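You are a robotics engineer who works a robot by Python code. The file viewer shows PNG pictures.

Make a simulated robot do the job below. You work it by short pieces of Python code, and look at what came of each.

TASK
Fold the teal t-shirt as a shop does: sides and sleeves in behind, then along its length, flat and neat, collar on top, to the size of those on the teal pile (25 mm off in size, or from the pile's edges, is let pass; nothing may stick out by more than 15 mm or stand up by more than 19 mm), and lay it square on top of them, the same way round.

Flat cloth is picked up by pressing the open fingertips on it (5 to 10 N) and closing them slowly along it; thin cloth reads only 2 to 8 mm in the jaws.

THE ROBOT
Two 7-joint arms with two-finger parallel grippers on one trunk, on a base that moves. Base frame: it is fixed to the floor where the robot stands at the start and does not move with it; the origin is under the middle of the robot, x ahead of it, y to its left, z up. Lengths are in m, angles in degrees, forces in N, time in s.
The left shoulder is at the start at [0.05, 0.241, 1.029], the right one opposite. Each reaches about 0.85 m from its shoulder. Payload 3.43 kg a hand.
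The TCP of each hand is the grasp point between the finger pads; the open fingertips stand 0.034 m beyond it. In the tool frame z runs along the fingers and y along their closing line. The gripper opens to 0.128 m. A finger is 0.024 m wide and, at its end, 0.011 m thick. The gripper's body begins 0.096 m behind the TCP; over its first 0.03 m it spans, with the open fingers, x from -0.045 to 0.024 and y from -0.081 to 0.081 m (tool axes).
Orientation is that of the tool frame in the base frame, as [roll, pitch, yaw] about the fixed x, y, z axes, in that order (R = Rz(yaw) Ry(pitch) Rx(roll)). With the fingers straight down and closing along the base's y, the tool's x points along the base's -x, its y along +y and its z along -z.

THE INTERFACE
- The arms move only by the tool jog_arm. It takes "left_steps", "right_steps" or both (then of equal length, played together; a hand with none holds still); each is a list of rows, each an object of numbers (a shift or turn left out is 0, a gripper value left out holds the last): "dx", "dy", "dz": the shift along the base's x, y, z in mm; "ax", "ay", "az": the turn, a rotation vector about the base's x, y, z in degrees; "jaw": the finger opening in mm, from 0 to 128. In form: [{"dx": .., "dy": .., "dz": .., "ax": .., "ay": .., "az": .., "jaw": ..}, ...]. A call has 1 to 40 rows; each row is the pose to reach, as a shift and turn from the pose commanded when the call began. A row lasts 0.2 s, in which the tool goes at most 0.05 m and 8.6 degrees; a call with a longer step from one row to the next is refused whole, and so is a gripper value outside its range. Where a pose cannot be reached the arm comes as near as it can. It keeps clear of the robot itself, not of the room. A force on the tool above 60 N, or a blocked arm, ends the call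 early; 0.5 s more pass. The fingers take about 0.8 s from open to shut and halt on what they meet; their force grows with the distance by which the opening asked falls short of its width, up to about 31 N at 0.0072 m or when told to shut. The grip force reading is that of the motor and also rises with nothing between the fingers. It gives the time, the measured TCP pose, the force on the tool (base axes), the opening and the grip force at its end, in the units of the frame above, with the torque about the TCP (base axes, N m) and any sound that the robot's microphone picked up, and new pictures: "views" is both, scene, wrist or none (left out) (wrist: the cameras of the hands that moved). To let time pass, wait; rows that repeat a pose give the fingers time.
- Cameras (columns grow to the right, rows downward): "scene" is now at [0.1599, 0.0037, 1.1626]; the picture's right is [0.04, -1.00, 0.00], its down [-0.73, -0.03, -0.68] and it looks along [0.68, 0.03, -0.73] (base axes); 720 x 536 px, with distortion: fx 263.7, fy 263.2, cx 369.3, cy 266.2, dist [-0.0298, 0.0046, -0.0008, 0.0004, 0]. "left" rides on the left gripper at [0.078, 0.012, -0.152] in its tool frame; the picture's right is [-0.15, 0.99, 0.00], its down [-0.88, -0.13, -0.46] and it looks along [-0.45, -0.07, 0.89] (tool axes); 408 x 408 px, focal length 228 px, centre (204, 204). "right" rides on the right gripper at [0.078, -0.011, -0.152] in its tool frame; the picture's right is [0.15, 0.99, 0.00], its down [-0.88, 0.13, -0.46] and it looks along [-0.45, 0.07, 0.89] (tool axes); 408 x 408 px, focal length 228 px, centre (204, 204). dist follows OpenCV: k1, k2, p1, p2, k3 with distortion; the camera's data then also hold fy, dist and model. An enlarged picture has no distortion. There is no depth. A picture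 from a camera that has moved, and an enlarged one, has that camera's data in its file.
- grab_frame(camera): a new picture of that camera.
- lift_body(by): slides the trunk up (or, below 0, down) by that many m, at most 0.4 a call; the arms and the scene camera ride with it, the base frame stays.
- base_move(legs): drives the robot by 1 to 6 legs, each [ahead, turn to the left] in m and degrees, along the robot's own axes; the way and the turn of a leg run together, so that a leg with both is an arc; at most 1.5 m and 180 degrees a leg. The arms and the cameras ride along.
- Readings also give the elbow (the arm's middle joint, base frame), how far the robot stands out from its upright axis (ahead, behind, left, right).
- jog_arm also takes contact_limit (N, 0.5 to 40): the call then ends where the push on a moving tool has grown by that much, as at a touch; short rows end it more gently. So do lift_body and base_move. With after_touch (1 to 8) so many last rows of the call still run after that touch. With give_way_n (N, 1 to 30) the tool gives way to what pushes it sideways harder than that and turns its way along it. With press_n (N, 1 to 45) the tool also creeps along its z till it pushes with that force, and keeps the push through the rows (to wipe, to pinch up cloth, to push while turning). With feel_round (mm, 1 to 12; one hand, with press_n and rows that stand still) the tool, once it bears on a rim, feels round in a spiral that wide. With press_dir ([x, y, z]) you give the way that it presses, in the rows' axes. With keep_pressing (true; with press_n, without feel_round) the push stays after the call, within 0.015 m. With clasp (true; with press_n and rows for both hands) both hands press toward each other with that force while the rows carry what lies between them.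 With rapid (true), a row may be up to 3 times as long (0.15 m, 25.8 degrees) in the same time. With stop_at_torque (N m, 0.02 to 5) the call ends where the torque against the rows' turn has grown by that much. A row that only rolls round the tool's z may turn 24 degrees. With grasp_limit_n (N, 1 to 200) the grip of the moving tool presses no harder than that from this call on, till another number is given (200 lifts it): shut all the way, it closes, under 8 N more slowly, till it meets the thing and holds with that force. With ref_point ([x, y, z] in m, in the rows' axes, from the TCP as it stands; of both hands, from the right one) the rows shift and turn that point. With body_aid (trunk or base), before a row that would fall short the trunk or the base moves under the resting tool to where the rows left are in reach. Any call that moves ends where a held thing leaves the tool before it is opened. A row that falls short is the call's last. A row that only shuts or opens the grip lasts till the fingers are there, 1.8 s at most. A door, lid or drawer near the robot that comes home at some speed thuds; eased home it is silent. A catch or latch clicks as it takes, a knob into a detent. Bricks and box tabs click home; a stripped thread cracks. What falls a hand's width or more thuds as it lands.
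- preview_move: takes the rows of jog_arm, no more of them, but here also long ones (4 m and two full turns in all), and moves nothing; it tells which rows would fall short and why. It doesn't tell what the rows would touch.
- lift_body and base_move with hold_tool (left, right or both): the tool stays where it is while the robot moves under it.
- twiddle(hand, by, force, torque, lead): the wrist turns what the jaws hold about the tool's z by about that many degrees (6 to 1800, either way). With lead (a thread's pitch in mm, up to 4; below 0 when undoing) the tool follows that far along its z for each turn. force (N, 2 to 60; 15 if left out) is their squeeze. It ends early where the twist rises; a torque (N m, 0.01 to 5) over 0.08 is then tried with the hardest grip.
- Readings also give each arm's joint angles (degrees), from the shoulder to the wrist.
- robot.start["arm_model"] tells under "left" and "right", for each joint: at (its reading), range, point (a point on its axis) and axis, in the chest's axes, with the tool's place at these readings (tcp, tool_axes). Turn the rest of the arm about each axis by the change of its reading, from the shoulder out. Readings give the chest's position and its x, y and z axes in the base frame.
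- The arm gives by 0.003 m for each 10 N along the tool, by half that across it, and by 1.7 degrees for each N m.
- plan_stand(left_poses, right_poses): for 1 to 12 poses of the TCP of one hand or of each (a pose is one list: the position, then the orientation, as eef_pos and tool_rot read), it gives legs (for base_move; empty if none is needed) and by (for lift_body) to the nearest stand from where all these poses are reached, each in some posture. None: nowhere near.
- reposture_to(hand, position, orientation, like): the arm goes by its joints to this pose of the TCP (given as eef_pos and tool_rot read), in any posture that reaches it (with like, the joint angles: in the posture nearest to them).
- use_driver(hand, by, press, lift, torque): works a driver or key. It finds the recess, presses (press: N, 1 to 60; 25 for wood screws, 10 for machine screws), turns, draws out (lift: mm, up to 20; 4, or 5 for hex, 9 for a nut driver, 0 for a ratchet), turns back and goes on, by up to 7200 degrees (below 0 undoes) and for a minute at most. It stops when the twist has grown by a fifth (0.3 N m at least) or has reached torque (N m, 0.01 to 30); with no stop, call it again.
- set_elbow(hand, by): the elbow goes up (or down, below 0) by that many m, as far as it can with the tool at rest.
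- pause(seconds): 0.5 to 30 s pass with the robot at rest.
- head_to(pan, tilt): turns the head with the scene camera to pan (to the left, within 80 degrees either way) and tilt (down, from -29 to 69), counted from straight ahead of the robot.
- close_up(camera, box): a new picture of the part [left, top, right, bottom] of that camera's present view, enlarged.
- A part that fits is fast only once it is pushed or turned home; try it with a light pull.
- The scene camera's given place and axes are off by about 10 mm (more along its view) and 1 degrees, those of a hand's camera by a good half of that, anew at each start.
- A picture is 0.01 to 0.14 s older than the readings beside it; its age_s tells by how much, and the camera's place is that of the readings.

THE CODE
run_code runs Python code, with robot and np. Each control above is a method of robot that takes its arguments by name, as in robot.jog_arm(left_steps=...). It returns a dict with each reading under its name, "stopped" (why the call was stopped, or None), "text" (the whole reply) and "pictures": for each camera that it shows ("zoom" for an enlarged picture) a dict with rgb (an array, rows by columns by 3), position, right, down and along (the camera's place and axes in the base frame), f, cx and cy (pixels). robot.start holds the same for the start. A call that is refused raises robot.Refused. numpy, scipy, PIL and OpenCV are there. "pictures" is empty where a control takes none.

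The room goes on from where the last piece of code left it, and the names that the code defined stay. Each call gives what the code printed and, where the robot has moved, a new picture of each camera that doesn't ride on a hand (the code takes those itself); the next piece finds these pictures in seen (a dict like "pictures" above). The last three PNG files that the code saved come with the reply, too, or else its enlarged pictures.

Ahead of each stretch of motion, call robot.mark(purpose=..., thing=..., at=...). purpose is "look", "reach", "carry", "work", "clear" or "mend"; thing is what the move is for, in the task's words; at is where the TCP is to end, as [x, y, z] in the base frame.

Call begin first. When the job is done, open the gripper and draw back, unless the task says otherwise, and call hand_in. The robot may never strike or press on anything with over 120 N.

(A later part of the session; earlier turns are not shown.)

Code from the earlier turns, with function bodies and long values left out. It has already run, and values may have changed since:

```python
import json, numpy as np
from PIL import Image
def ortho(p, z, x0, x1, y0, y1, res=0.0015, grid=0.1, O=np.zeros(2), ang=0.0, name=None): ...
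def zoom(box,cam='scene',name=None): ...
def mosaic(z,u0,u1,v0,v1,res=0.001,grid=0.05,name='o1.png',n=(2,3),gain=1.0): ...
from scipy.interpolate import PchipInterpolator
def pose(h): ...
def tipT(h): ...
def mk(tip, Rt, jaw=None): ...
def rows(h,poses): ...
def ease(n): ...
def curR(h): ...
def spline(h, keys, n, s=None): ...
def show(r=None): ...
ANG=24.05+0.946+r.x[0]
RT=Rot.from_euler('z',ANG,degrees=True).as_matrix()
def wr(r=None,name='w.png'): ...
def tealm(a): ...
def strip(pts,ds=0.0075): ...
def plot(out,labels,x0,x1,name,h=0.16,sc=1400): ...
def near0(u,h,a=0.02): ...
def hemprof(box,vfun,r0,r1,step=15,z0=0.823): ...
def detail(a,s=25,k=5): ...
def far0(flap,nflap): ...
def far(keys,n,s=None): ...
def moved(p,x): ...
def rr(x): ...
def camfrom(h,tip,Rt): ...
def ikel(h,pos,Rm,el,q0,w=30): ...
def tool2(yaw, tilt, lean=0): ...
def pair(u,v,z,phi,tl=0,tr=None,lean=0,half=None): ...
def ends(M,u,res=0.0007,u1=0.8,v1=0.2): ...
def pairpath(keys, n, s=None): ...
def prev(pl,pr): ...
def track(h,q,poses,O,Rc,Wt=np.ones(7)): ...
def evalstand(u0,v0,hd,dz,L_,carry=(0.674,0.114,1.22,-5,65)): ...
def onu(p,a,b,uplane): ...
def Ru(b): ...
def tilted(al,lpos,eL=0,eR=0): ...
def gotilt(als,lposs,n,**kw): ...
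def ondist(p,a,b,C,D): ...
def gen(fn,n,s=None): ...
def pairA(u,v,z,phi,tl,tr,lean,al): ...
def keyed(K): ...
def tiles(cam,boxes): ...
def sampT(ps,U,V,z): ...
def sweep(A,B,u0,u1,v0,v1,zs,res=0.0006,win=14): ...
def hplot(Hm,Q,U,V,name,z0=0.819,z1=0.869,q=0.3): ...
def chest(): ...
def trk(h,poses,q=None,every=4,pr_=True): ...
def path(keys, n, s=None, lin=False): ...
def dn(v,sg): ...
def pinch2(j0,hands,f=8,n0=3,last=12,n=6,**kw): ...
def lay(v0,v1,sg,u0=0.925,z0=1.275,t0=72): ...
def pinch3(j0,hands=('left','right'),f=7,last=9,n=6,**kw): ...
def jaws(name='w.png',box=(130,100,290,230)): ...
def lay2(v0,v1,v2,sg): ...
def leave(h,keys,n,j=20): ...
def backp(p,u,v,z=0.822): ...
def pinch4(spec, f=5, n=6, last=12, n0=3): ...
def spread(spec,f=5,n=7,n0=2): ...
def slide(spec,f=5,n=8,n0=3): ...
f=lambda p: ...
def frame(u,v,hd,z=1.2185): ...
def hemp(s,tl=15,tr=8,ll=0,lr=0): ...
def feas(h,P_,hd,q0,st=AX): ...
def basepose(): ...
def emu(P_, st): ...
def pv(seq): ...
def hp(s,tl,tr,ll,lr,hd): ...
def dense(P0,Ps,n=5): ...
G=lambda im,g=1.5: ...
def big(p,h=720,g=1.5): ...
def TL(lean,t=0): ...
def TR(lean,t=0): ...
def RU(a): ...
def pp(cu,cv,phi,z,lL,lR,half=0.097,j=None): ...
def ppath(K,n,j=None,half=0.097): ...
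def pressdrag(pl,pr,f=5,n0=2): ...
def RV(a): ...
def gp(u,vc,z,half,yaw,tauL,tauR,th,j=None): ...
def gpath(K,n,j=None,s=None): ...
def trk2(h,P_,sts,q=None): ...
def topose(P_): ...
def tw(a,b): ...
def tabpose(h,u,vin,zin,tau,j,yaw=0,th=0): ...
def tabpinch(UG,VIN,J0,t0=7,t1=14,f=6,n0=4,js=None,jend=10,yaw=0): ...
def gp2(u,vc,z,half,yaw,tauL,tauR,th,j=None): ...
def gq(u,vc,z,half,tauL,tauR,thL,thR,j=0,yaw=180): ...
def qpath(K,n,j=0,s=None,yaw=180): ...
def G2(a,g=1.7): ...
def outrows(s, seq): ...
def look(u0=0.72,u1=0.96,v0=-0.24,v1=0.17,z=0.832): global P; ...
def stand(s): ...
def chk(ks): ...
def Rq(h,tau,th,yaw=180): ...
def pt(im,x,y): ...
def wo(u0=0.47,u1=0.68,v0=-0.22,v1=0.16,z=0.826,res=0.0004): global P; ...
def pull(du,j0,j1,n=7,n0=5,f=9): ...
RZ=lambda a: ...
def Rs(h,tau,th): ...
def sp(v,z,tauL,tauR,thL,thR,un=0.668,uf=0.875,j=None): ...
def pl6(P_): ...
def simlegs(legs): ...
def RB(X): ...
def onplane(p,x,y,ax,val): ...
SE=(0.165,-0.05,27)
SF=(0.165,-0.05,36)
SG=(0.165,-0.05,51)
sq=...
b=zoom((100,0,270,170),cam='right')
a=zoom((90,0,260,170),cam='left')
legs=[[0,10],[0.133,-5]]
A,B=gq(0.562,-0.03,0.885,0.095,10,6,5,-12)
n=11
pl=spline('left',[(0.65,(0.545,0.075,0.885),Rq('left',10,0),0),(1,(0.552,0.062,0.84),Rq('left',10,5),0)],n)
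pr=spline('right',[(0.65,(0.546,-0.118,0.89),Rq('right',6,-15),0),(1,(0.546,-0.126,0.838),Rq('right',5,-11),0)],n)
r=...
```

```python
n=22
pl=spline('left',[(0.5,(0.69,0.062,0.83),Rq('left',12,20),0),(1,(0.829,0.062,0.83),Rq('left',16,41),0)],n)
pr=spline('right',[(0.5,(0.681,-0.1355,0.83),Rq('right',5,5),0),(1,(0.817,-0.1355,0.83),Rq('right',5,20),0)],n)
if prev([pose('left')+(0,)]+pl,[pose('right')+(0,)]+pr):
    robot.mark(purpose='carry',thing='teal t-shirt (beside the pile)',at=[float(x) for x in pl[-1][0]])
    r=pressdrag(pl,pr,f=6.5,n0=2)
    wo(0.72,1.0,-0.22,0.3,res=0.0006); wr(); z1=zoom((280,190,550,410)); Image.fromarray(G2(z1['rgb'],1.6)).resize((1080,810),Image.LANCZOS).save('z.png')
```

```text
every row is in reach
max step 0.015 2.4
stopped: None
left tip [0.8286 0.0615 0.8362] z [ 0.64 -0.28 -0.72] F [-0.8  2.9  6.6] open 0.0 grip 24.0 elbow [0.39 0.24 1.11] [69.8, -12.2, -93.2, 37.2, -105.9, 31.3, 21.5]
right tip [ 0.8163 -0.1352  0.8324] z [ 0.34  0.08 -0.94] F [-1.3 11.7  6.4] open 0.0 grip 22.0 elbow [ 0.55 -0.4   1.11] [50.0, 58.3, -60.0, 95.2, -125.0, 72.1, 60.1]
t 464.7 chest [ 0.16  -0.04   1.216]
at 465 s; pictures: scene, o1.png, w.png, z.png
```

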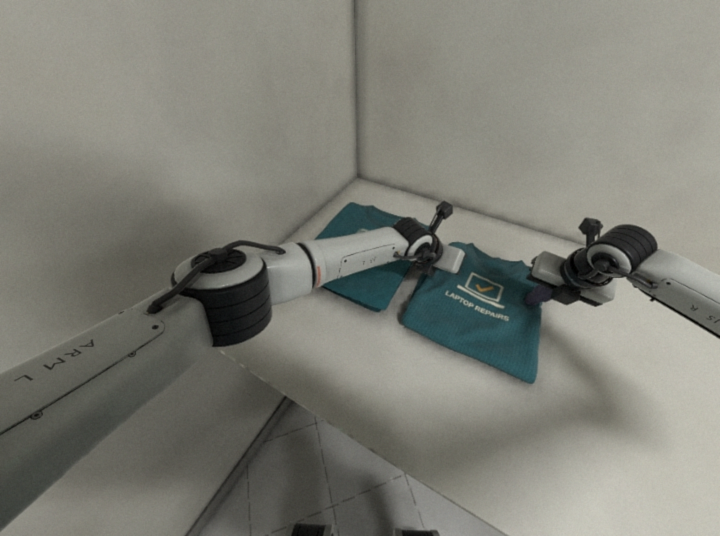

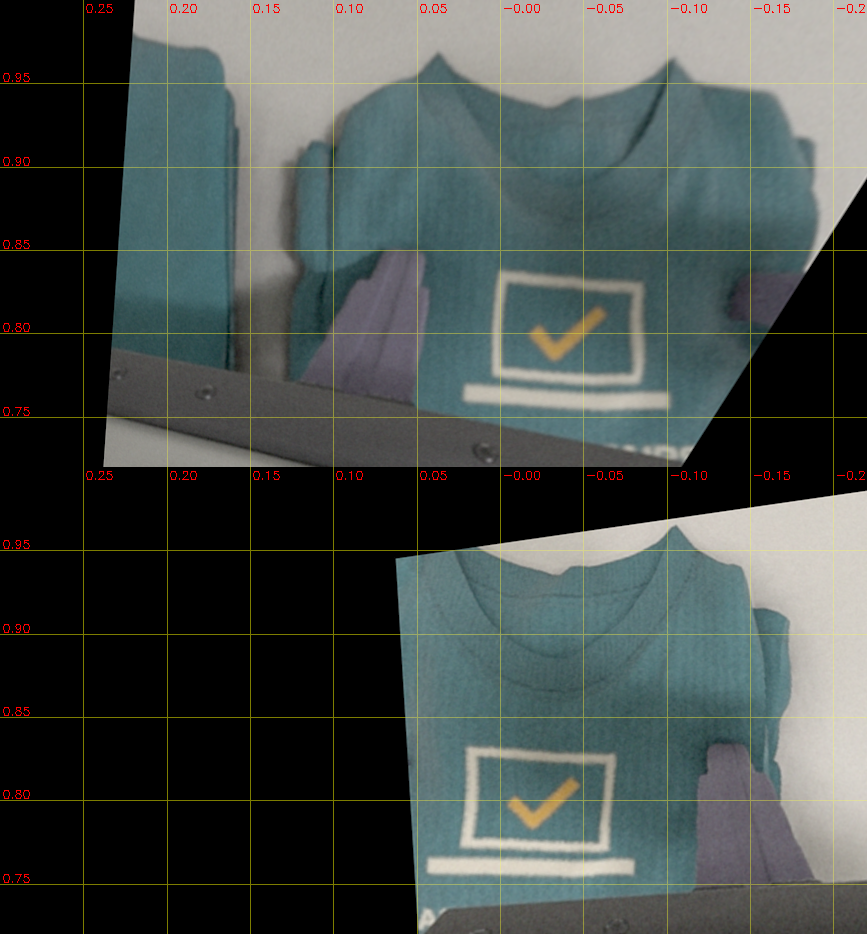

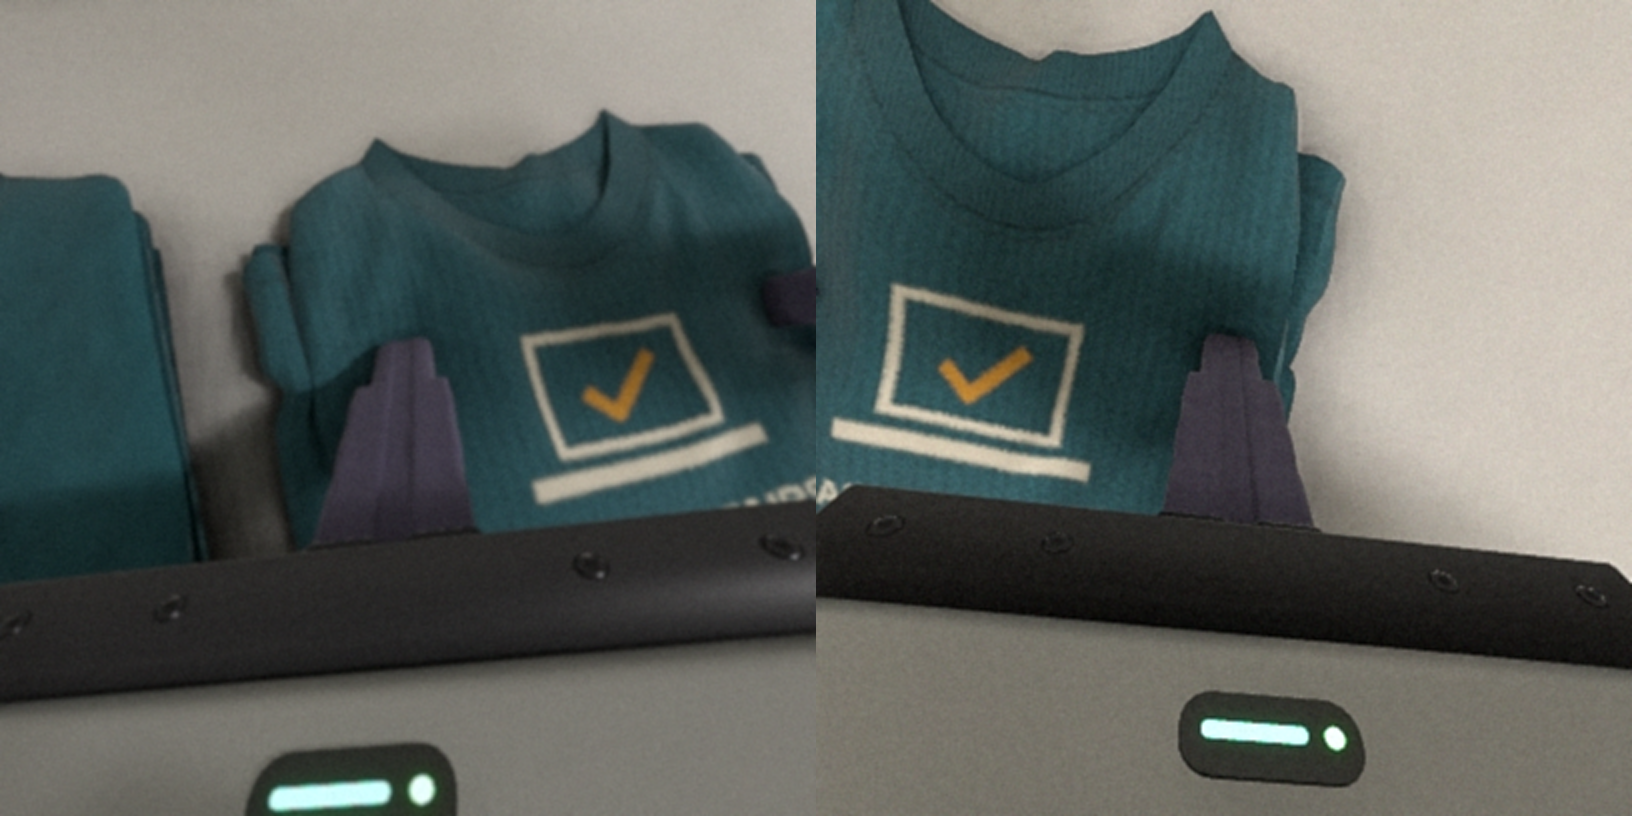

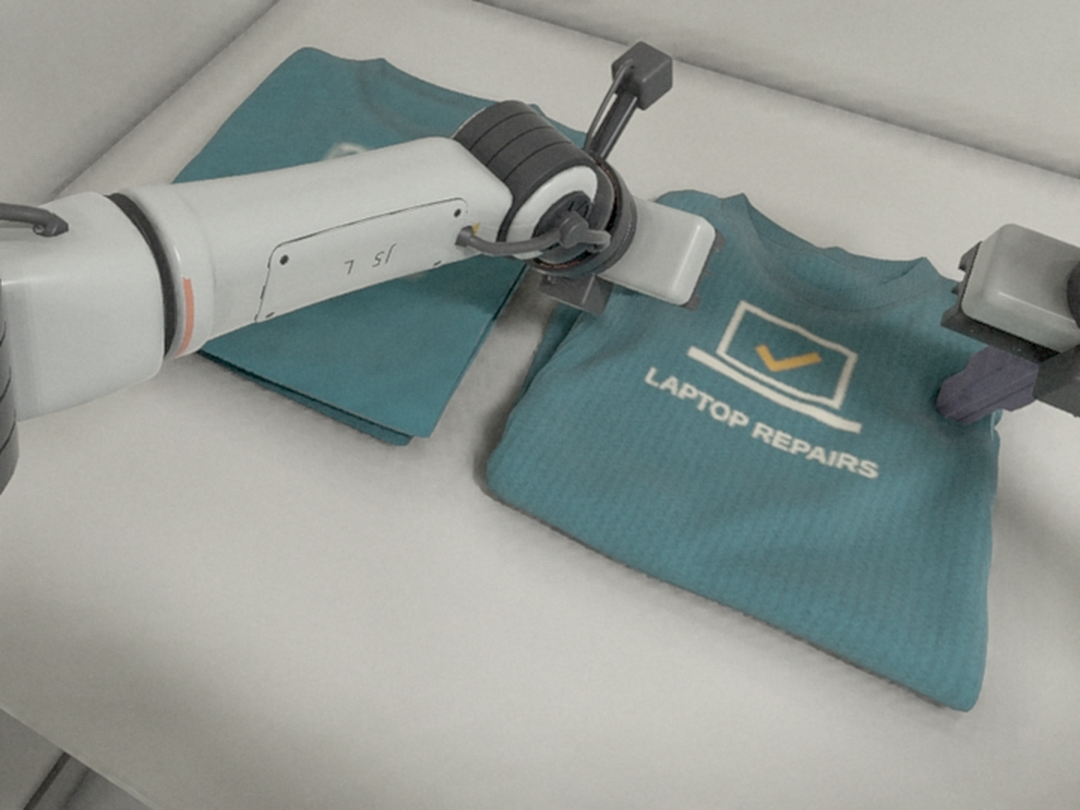

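```python
u0,v0,h0=basepose(); SF=(u0,v0,36)
A,B=sp(0.10,0.925,7,7,20,22,un=0.655,uf=0.865,j=58)
eL,eR=topose(emu(A,SF)),topose(emu(B,SF)); print(eL[0],eR[0])
tL,tR=tipT('left'),tipT('right'); RL,RR=curR('left'),curR('right')
n=13
pl=spline('left',[(0.2,tL+[-0.004,0,0.035],RL,0),(0.55,(0.75,0.045,0.915),Rq('left',13,33),25),(1,eL[0],eL[1],58)],n)
pr=spline('right',[(0.2,tR+[0,0,0.035],RR,0),(0.55,(0.85,-0.115,0.915),Rq('right',2,21),25),(1,eR[0],eR[1],58)],n)
if prev([pose('left')+(0,)]+pl,[pose('right')+(0,)]+pr):
    robot.mark(purpose='reach',thing='teal t-shirt (left edge)',at=[float(x) for x in A[0]])
    r=robot.jog_arm(left_steps=rows('left',pl),right_steps=rows('right',pr)); show(r)
    P0={h:robot.grab_frame(camera=h)['pictures'][h] for h in('left','right')}
    wr(); _=mosaic(0.84,0.55,1.02,-0.22,0.48,res=0.0006,gain=1.7,name='o2.png')
```

```text
[0.67216501 0.01026131 0.925     ] [ 0.8789165  -0.02653301  0.925     ]
every row is in reach
max step 0.028 3.3
stopped: None
left tip [0.6727 0.0113 0.9204] z [ 0.31 -0.17 -0.94] F [ 2.5  3.6 -0.9] open 0.0581 grip 0.1 elbow [0.4  0.29 1.2 ] [86.5, -5.4, -93.6, 74.2, -101.4, 67.2, 44.7]
right tip [ 0.8797 -0.0271  0.921 ] z [ 0.34 -0.19 -0.92] F [-0.8 12.2  0.7] open 0.0574 grip 0.1 elbow [ 0.61 -0.22  1.14] [72.8, 25.6, -65.2, 62.3, -134.7, 95.3, 66.4]
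t 467.7 chest [ 0.162 -0.04   1.215]
at 468 s; pictures: scene, w.png, o2.png
```

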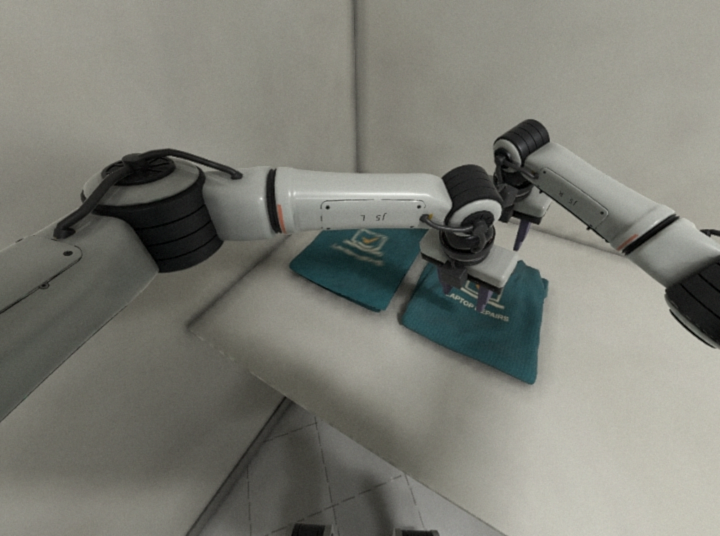

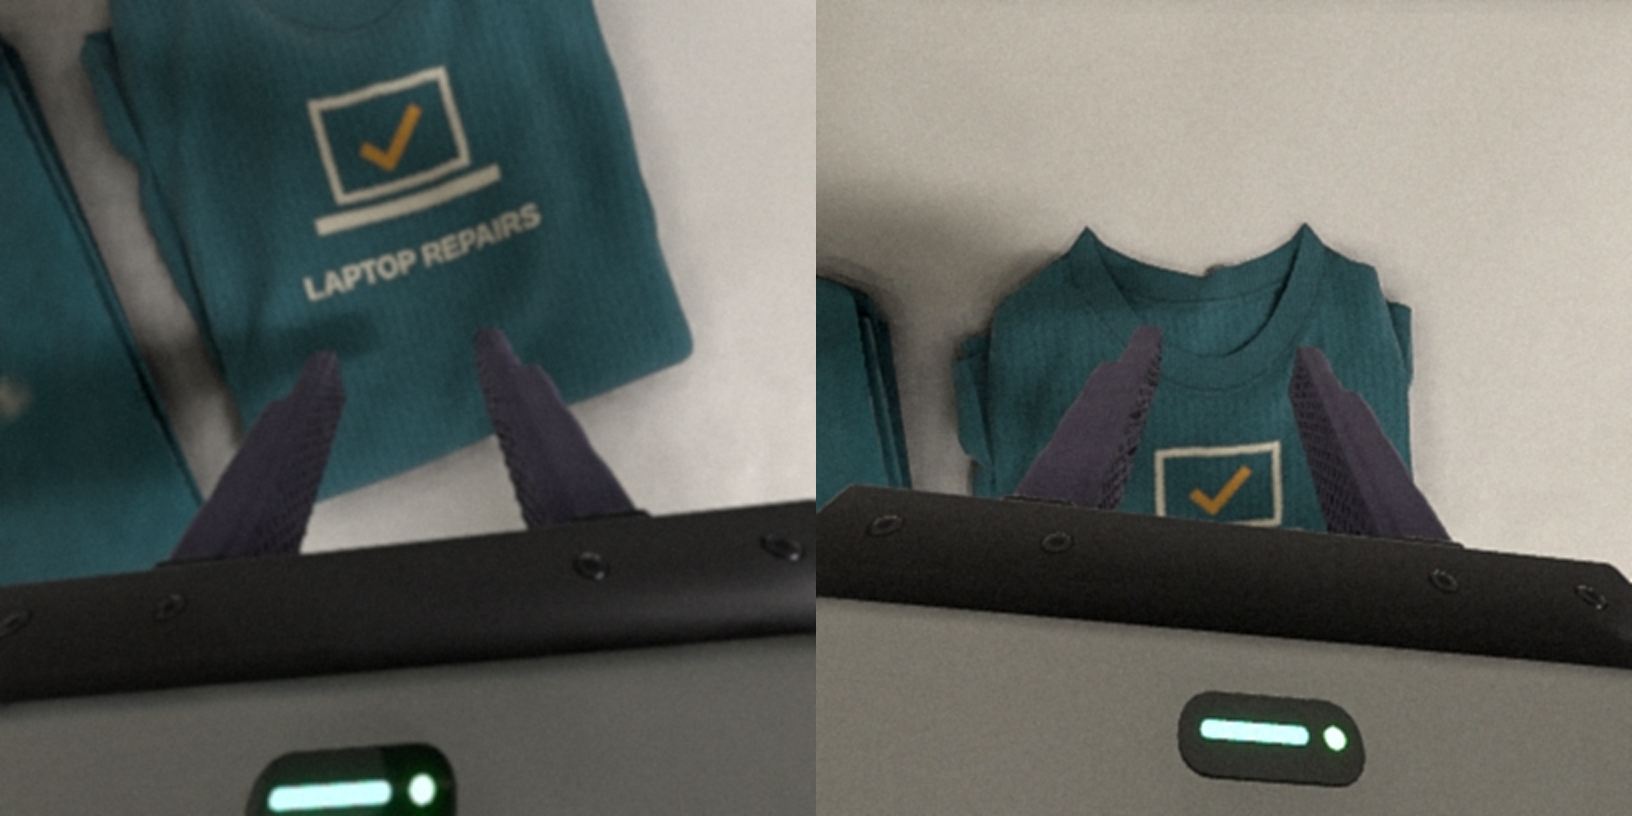

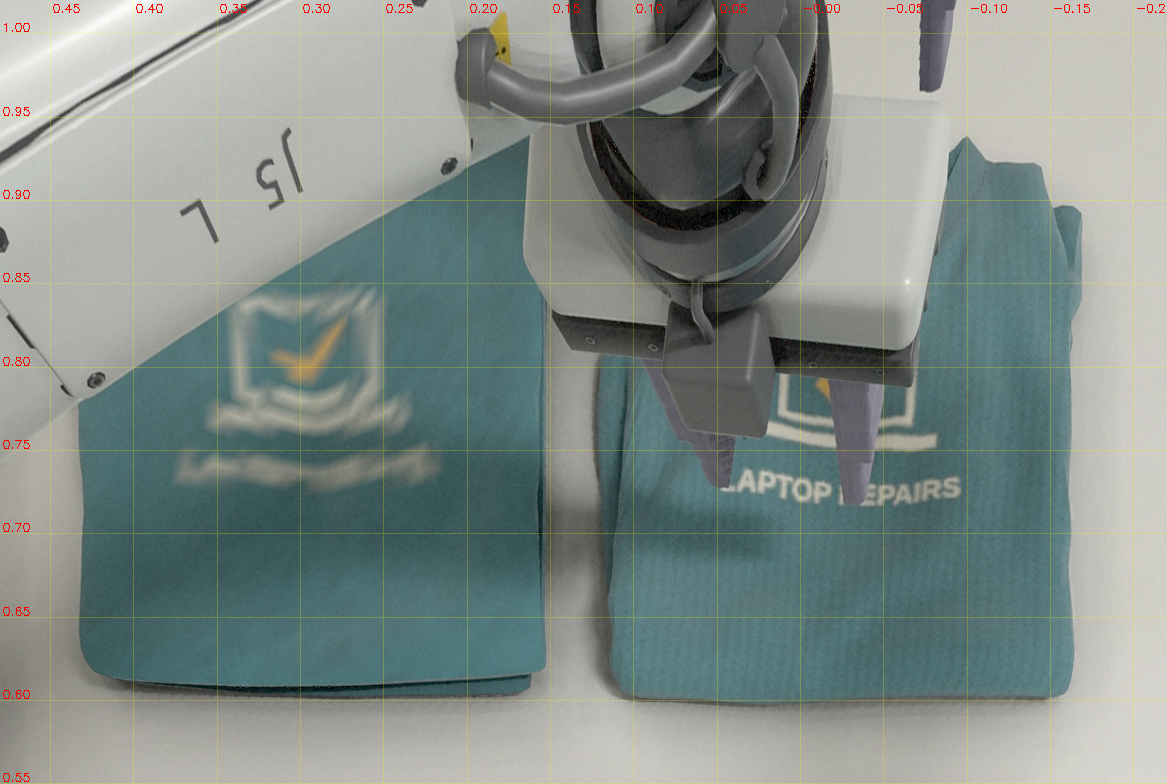

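```python
A0={h:tiles(h,[(x,y,x+110,y+110) for x in (60,150,240) for y in (0,80,160)]) for h in('left','right')}
robot.mark(purpose='reach',thing='teal t-shirt (left edge)',at=[float(x) for x in A[0]])
r=robot.base_move(legs=[[0,float(36-basepose()[2])]]); show(r); print(basepose())
P=wr()
A1={h:tiles(h,[(x,y,x+110,y+110) for x in (110,200,295) for y in (0,80,160)]) for h in('left','right')}
ims=[ortho(P['left'],0.832,0.58,0.85,-0.2,0.3,res=0.0006,grid=0.05,ang=ANG),ortho(P['right'],0.832,0.78,1.02,-0.2,0.3,res=0.0006,grid=0.05,ang=ANG)]
Image.fromarray(G2(np.vstack(ims[::-1]))).save('o1.png')
zs=np.arange(0.82,0.868,0.001)
Hm,Q,U,V=sweep(A0['left'],A1['left'],0.59,0.90,-0.18,0.2,zs,res=0.0005,win=14); hplot(Hm,Q,U,V,'h.png',q=0.3)
```

```text
stopped: None
left tip [0.6558 0.0998 0.9201] z [ 0.33 -0.12 -0.94] F [ 1.5  2.5 -0.2] open 0.0581 grip 0.1 elbow [0.34 0.32 1.2 ] [86.4, -5.5, -93.6, 74.1, -101.4, 67.2, 44.7]
right tip [0.8666 0.0992 0.9207] z [ 0.37 -0.12 -0.92] F [-2.7 11.5  0. ] open 0.0574 grip 0.0 elbow [ 0.64 -0.14  1.14] [72.9, 25.5, -65.3, 62.1, -134.8, 95.4, 66.3]
t 468.9 chest [ 0.162 -0.04   1.215]
(np.float64(0.15754212306231358), np.float64(-0.03812727974848001), np.float64(36.30906061725952))
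at 469 s; pictures: scene, w.png, o1.png, h.png
```

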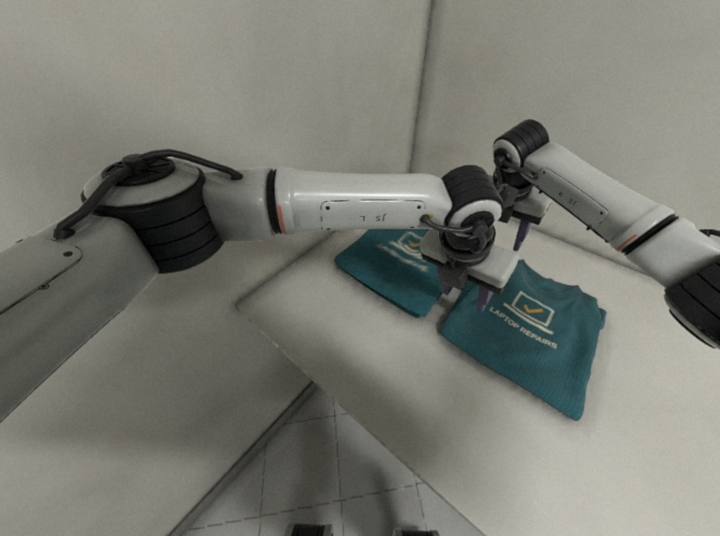

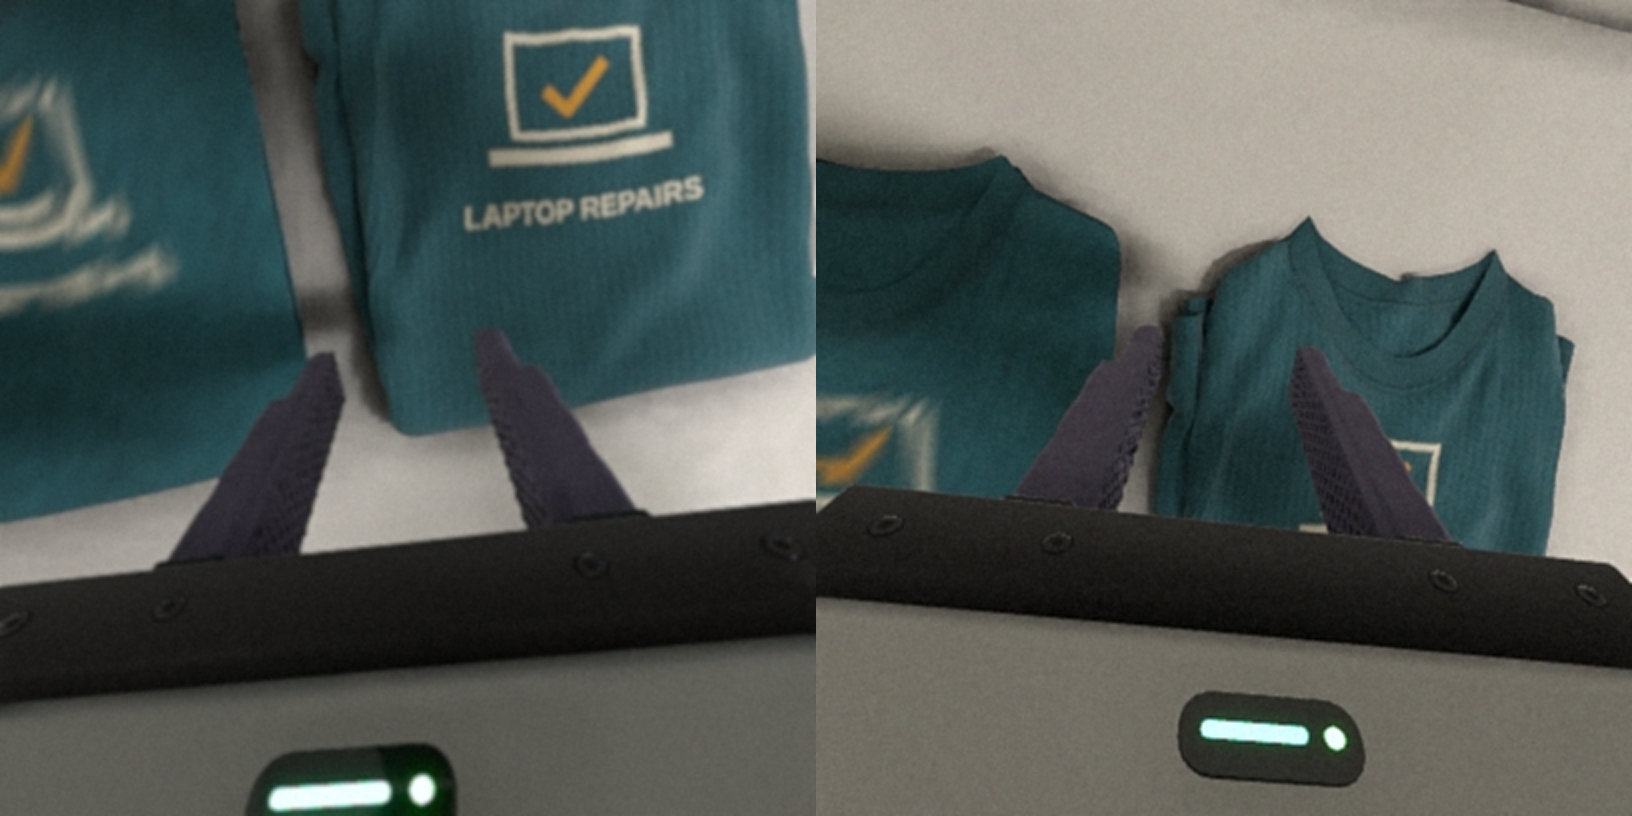

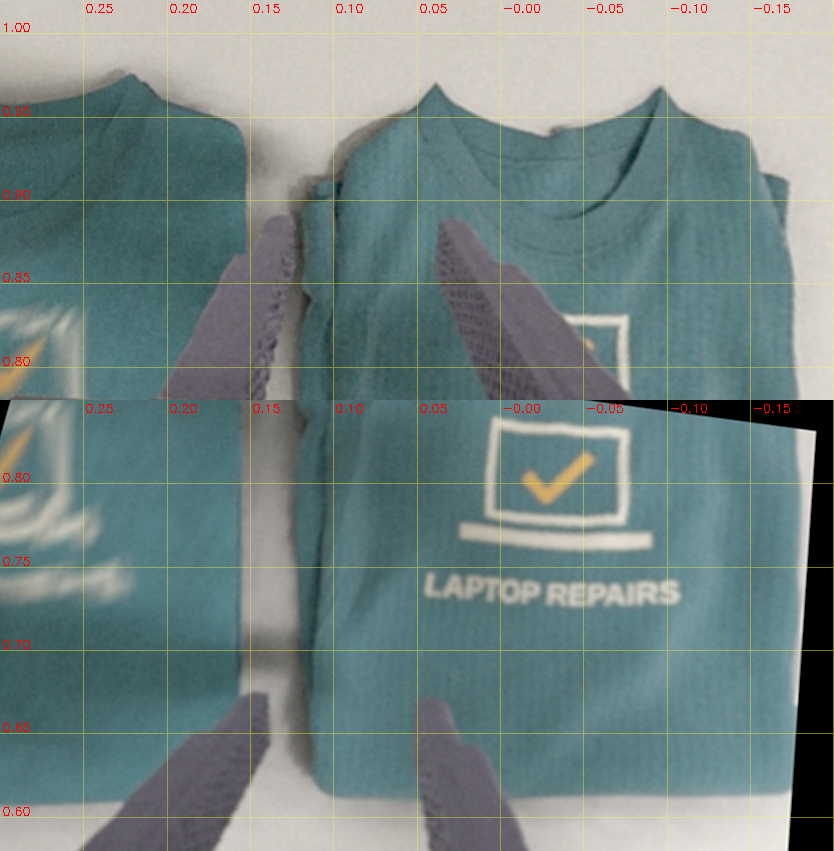

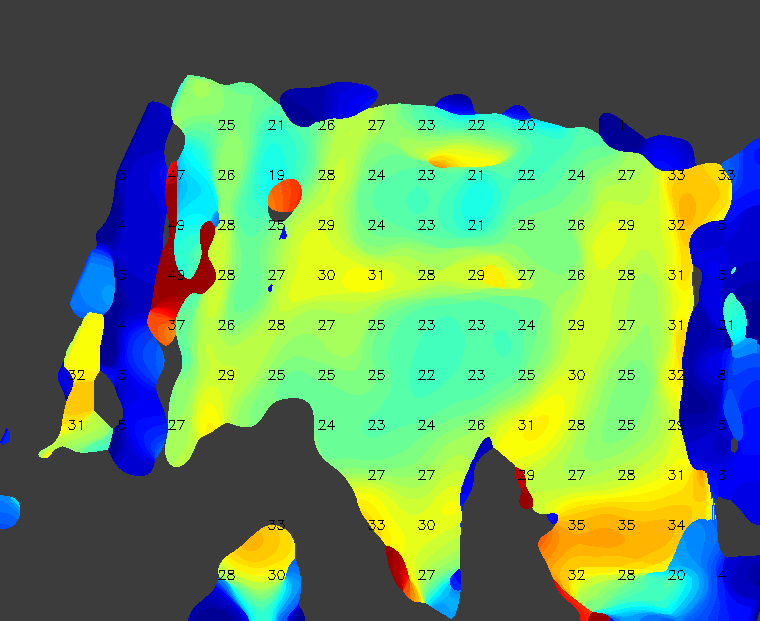

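```python
def sidepose(h,u,vin,zin,tau,th,j):
    out=RV(th)@RU(-tau)@np.array([0,1.,0])
    return np.array([u,vin,zin])+out*j/2000, Rs(h,tau,th)
UG={'left':0.683,'right':0.882}; VIN={'left':0.073,'right':0.073}; J0={'left':50,'right':53}; TH={'left':20,'right':22}
pth={}
for h in UG:
    p1,R1=sidepose(h,UG[h],VIN[h],0.840,8,TH[h],J0[h])
    pth[h]=spline(h,[(0.55,p1+[-0.002,0.001,0.035],R1,J0[h]),(1,p1,R1,J0[h])],8); print(p1)
if prev(pth['left'],pth['right']):
    robot.mark(purpose='reach',thing='teal t-shirt (left edge)',at=[float(x) for x in pth['left'][-1][0]])
    r=robot.jog_arm(left_steps=rows('left',pth['left']),right_steps=rows('right',pth['right'])); show(r)
    jaws(box=(120,90,300,240))
```

```text
[0.68419   0.0977567 0.8367305]
[0.88338158 0.0992421  0.83658047]
every row is in reach
max step 0.015 0.3
stopped: None
left tip [0.6838 0.0979 0.837 ] z [ 0.34 -0.14 -0.93] F [1.6 2.  0. ] open 0.0504 grip 0.1 elbow [0.34 0.29 1.15] [77.3, -11.3, -97.6, 59.3, -104.2, 58.7, 36.9]
right tip [0.8826 0.0998 0.8364] z [ 0.37 -0.14 -0.92] F [-2.8 12.  -0.3] open 0.0536 grip 0.1 elbow [ 0.62 -0.12  1.11] [67.9, 20.9, -68.1, 49.4, -137.6, 83.4, 64.8]
t 470.9 chest [ 0.161 -0.04   1.215]
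at 471 s; pictures: scene, w.png
```

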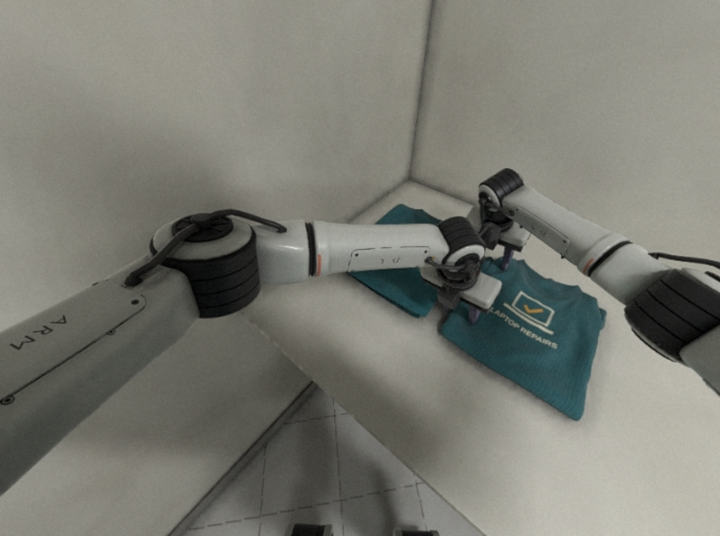

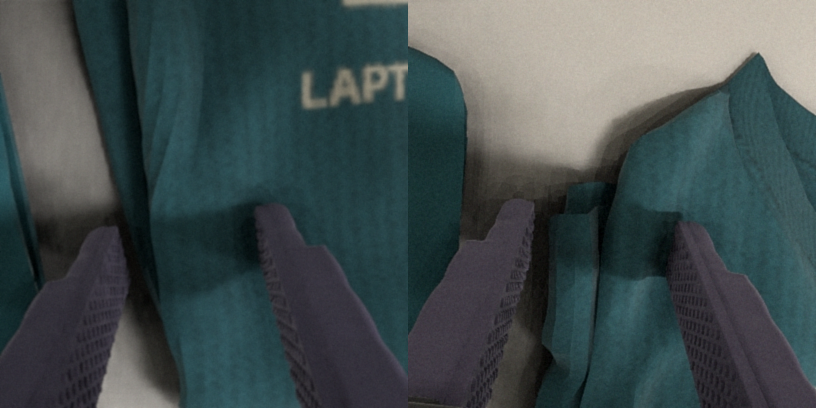

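```python
kw={}
for h in UG:
    zin=tipT(h)[2]+0.0033
    seq=[(J0[h],J0[h])]*5+[(j,max(j,10)) for j in list(np.linspace(J0[h],14,7)[1:])+[9,4,0,0,0]]
    ps=[]
    for j,jg in seq:
        k=(J0[h]-jg)/(J0[h]-10); p,R_=sidepose(h,UG[h],VIN[h],zin,8+6*k,TH[h],jg); ps.append(mk(p,R_,j))
    kw[h+'_steps']=rows(h,ps)
robot.mark(purpose='work',thing='teal t-shirt (pinch the left edge)',at=[float(x) for x in ps[-1][0]])
r=robot.jog_arm(**kw,press_n=6,press_dir=[0,0,-1],grasp_limit_n=200); show(r)
a=zoom((110,70,300,260),cam='left'); b=zoom((110,70,300,260),cam='right')
Image.fromarray(G2(np.hstack([a['rgb'],b['rgb']]),1.8)).resize((1428,714),Image.LANCZOS).save('z.png')
z1=zoom((400,270,540,375),name='z2.png')
```

```text
stopped: None
left tip [0.6843 0.0792 0.8298] z [ 0.34 -0.24 -0.91] F [1.5 4.4 6.1] open 0.007 grip 18.9 elbow [0.34 0.29 1.13] [74.2, -10.5, -95.3, 57.7, -101.2, 55.2, 31.0]
right tip [0.8831 0.08   0.8311] z [ 0.37 -0.25 -0.9 ] F [-3.2 12.6  5.8] open 0.008 grip 22.1 elbow [ 0.62 -0.1   1.11] [68.8, 17.7, -70.3, 43.2, -139.2, 85.9, 64.8]
t 474.2 chest [ 0.16  -0.04   1.216]
at 474 s; pictures: scene, z.png, z2.png
```

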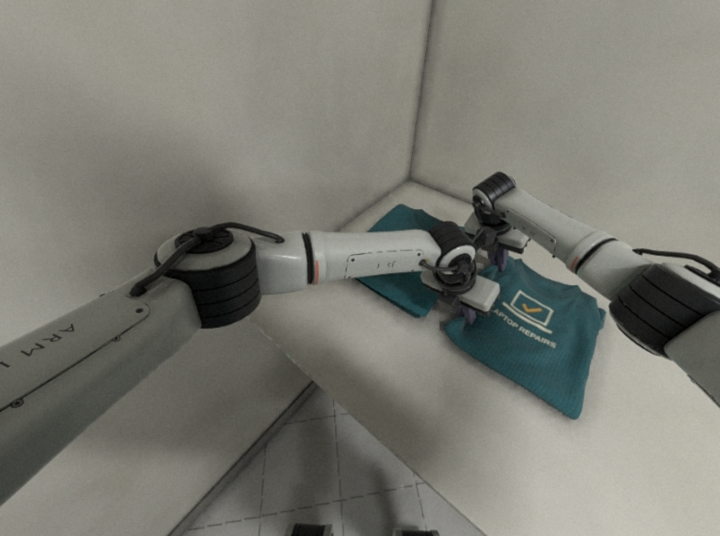

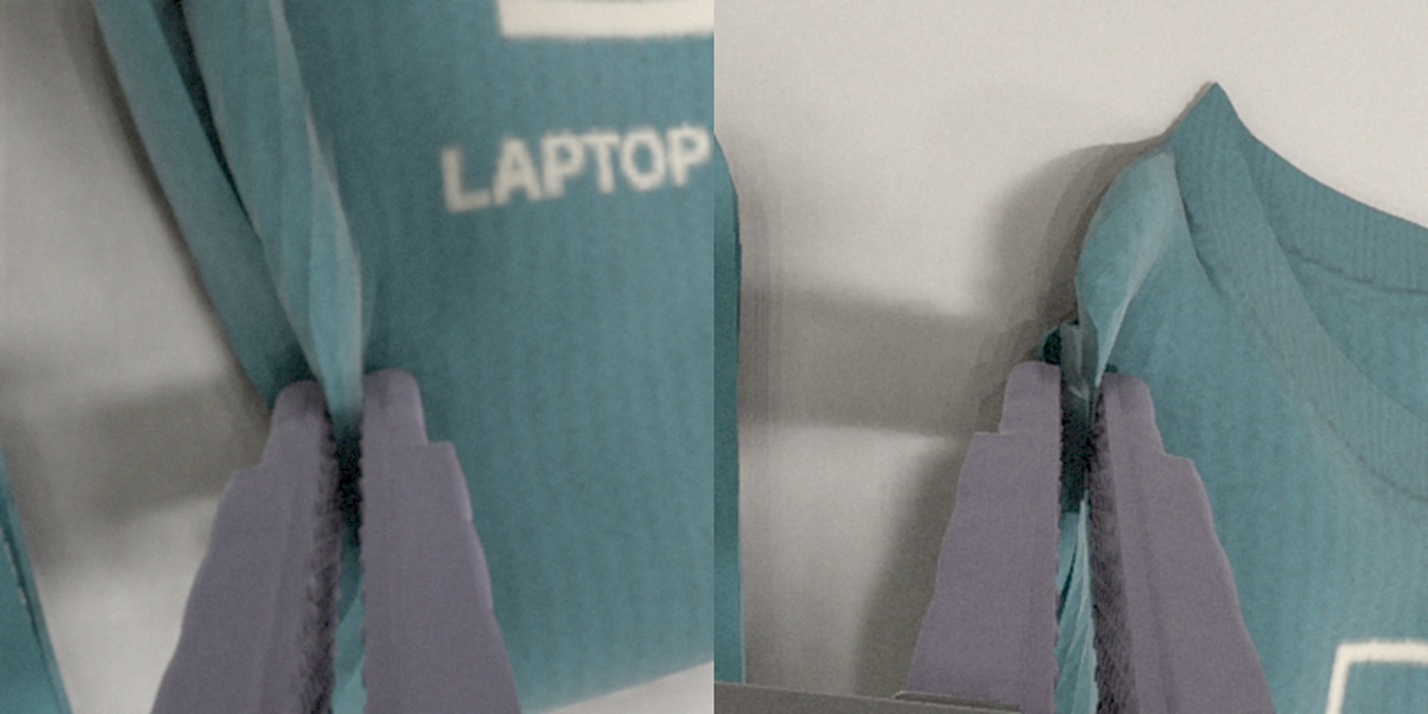

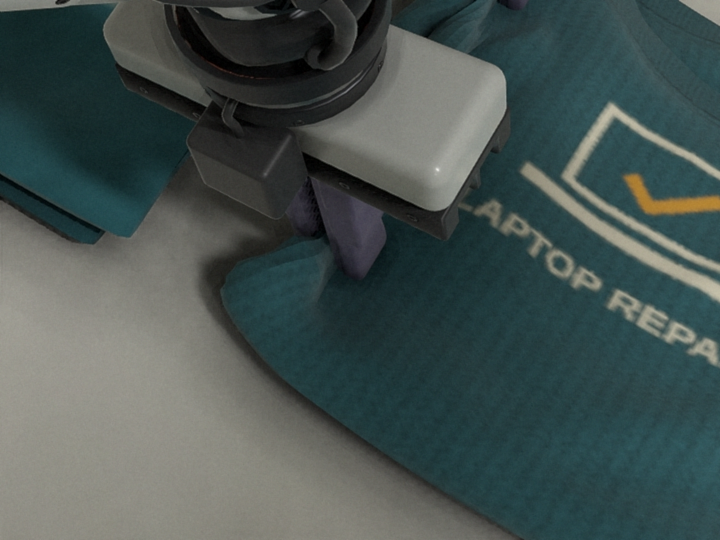

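```python
def spath(K,n,j=0,s=None,un=0.684,uf=0.883):
    K=np.array(K,float); pc=PchipInterpolator(K[:,0],K[:,1:]); o=[sp(*pc(t),un=un,uf=uf,j=j) for t in (ease(n) if s is None else s)]
    return [a for a,b in o],[b for a,b in o]
pl,pr=spath([(0,0.0795,0.830,14,14,20,22),(0.45,0.080,0.866,14,13,21,23),(1,0.105,0.905,14,10,22,25)],8)
if prev([pose('left')+(0,)]+pl,[pose('right')+(0,)]+pr):
    robot.mark(purpose='carry',thing='teal t-shirt (onto the pile)',at=[float(x) for x in pl[-1][0]])
    r=robot.jog_arm(left_steps=rows('left',pl),right_steps=rows('right',pr)); show(r)
    wr(); z1=zoom((390,260,560,390),name='z2.png')
```

```text
every row is in reach
max step 0.012 1.0
stopped: None
left tip [0.6831 0.1036 0.9012] z [ 0.36 -0.24 -0.9 ] F [ 2.7  3.6 -0.2] open 0.0066 grip 17.7 elbow [0.33 0.33 1.17] [81.2, -4.8, -91.2, 66.3, -98.3, 60.6, 32.7]
right tip [0.8829 0.1027 0.8994] z [ 0.41 -0.17 -0.89] F [-1.1 10.8 -0.4] open 0.0073 grip 19.6 elbow [ 0.63 -0.12  1.14] [72.9, 21.7, -68.8, 54.7, -138.2, 91.5, 67.0]
t 476.3 chest [ 0.162 -0.04   1.215]
at 477 s; pictures: scene, w.png, z2.png
```

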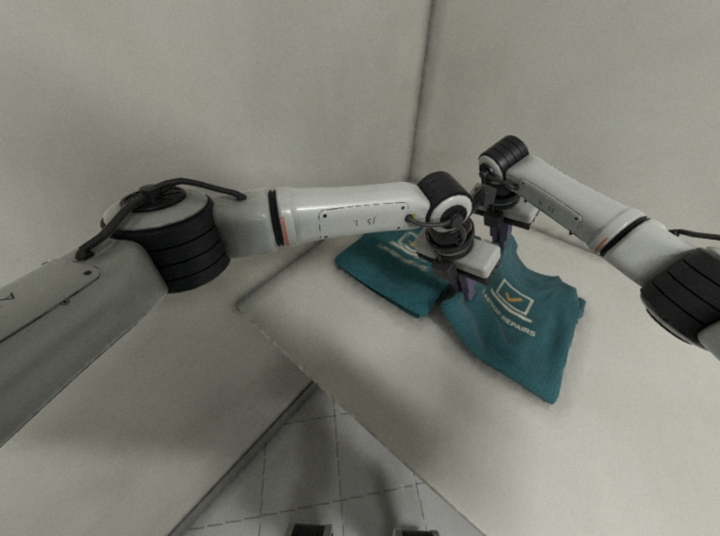

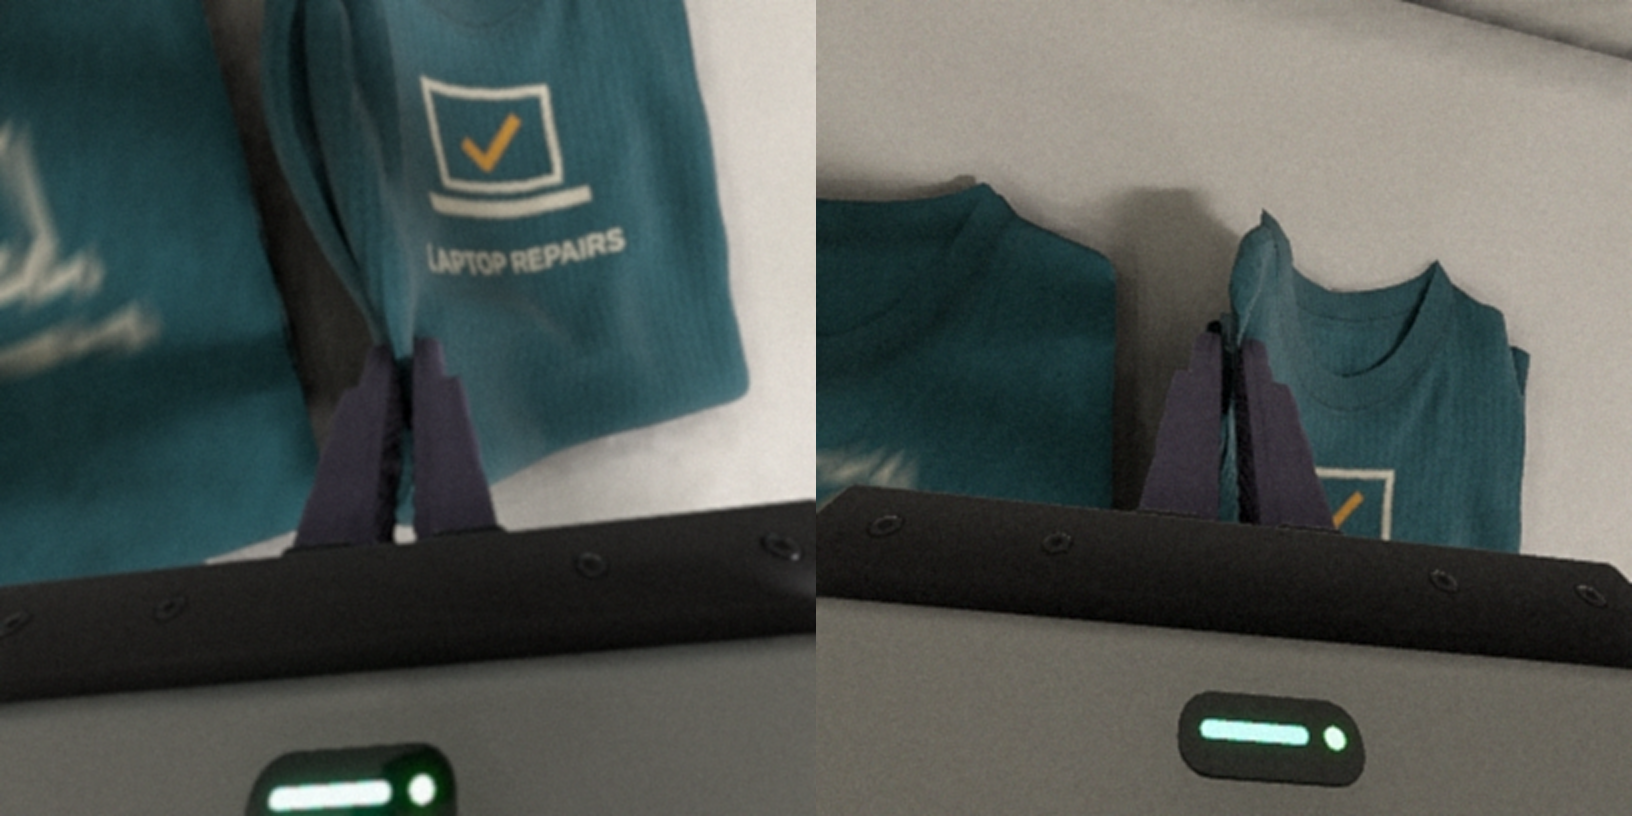

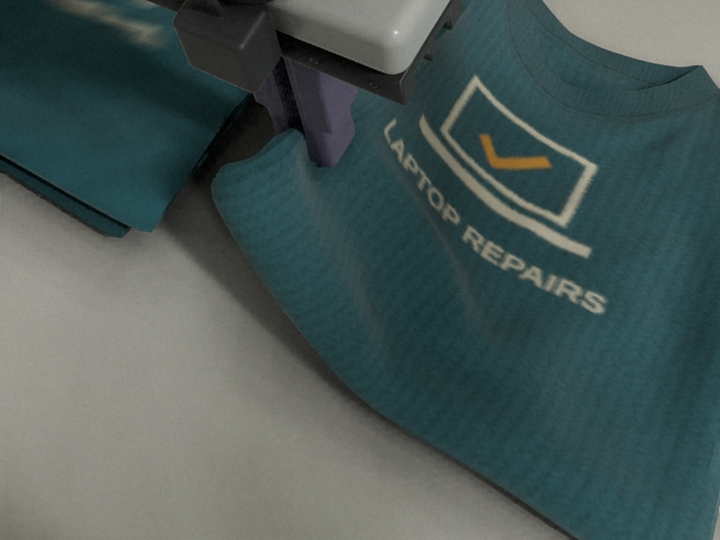

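```python
pl,pr=spath([(0,0.1035,0.902,14,10,22,25),(0.4,0.142,0.917,13,5,24,27),(1,0.215,0.917,12,-2,27,30)],9)
if prev([pose('left')+(0,)]+pl,[pose('right')+(0,)]+pr):
    robot.mark(purpose='carry',thing='teal t-shirt (onto the pile)',at=[float(x) for x in pl[-1][0]])
    r=robot.jog_arm(left_steps=rows('left',pl),right_steps=rows('right',pr)); show(r)
    wr(); z1=zoom((325,230,560,390),name='z2.png')
    u0,v0,h0=basepose()
    for hd in (51,54):
        SG=(u0,v0,hd); print(hd,'hip u',u0+0.004+0.055*np.cos(np.radians(hd))+0.2*np.sin(np.radians(hd)))
        sq=[sp(0.215,0.917,12,-2,27,30,un=0.684,uf=0.883)+(SG,),sp(0.39,0.89,0,-16,32,40,un=0.684,uf=0.883)+(SG,),sp(0.40,0.862,-4,-17,32,40,un=0.684,uf=0.883)+(SG,),sp(0.43,0.86,-12,-24,32,41,un=0.684,uf=0.883)+(SG,)]
        a,b=pv(sq); trk2('left',a,[s[2] for s in sq]); trk2('right',b,[s[2] for s in sq])
```

```text
every row is in reach
max step 0.016 1.8
stopped: None
left tip [0.6841 0.2157 0.916 ] z [ 0.44 -0.21 -0.88] F [ 0.7  1.5 -1.9] open 0.0066 grip 18.0 elbow [0.29 0.39 1.17] [81.9, 9.1, -89.6, 71.9, -98.3, 57.8, 24.3]
right tip [0.8831 0.2148 0.9171] z [ 0.5   0.03 -0.87] F [-2.  11.5 -0.5] open 0.0073 grip 18.9 elbow [ 0.61 -0.06  1.15] [75.5, 11.0, -68.1, 44.3, -140.3, 78.9, 67.8]
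t 478.7 chest [ 0.162 -0.04   1.215]
51 hip u 0.35158393686144884
every row is in reach
  left [ 81. -15. -87.  48. -93.  59.   7.] [0.27 0.31 1.17] 0.0
  left [ 79.  -9. -88.  36. -95.  51.  -7.] [0.25 0.34 1.16] 0.0
  left [  77.  -10.  -91.   34. -100.   48.   -4.] [0.25 0.33 1.15] 0.0
  left [  78.  -12.  -96.   33. -106.   46.    5.] [0.25 0.33 1.15] 0.0
  right [  68.   39.  -64.   72. -139.   87.   78.] [ 0.67 -0.08  1.13] 0.0
  right [  71.   14.  -68.   38. -150.   59.   78.] [0.61 0.04 1.12] 0.0
  right [  70.    9.  -69.   28. -151.   52.   77.] [0.59 0.05 1.12] 0.0
  right [  70.    7.  -67.   22. -150.   41.   74.] [0.58 0.06 1.11] 0.0
54 hip u 0.3556737108133891
left hand would fall short: row 1, 3, 4 (row 1: the arm would meet the robot's body; short by 0.012 m and 1.0 degrees; no clear posture reaches the last pose from here; it does with the base 0.1 m ahead and 0.0 to the left; it does with the tool turned by [23.0, -18.0, 8.0] degrees about the base axes; with body_aid the robot looks for a place from which the rows are in reach)
  left [ 80. -21. -87.  41. -92.  60.   2.] [0.26 0.29 1.17] 0.0
  left [ 79. -17. -86.  24. -93.  52. -15.] [0.25 0.31 1.16] 0.0
  left [ 76. -19. -89.  21. -96.  48. -13.] [0.26 0.3  1.15] 0.0
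  left [  76.  -21.  -94.   19. -102.   45.   -6.] [0.26 0.29 1.15] 0.0
  right [  66.   45.  -63.   76. -138.   88.   79.] [ 0.68 -0.09  1.13] 0.0
  right [  69.   21.  -68.   46. -151.   62.   81.] [0.63 0.03 1.12] 0.0
  right [  68.   17.  -68.   39. -152.   56.   80.] [0.61 0.04 1.11] 0.0
  right [  67.   16.  -67.   35. -152.   47.   79.] [0.61 0.05 1.1 ] 0.0
at 479 s; pictures: scene, w.png, z2.png
```

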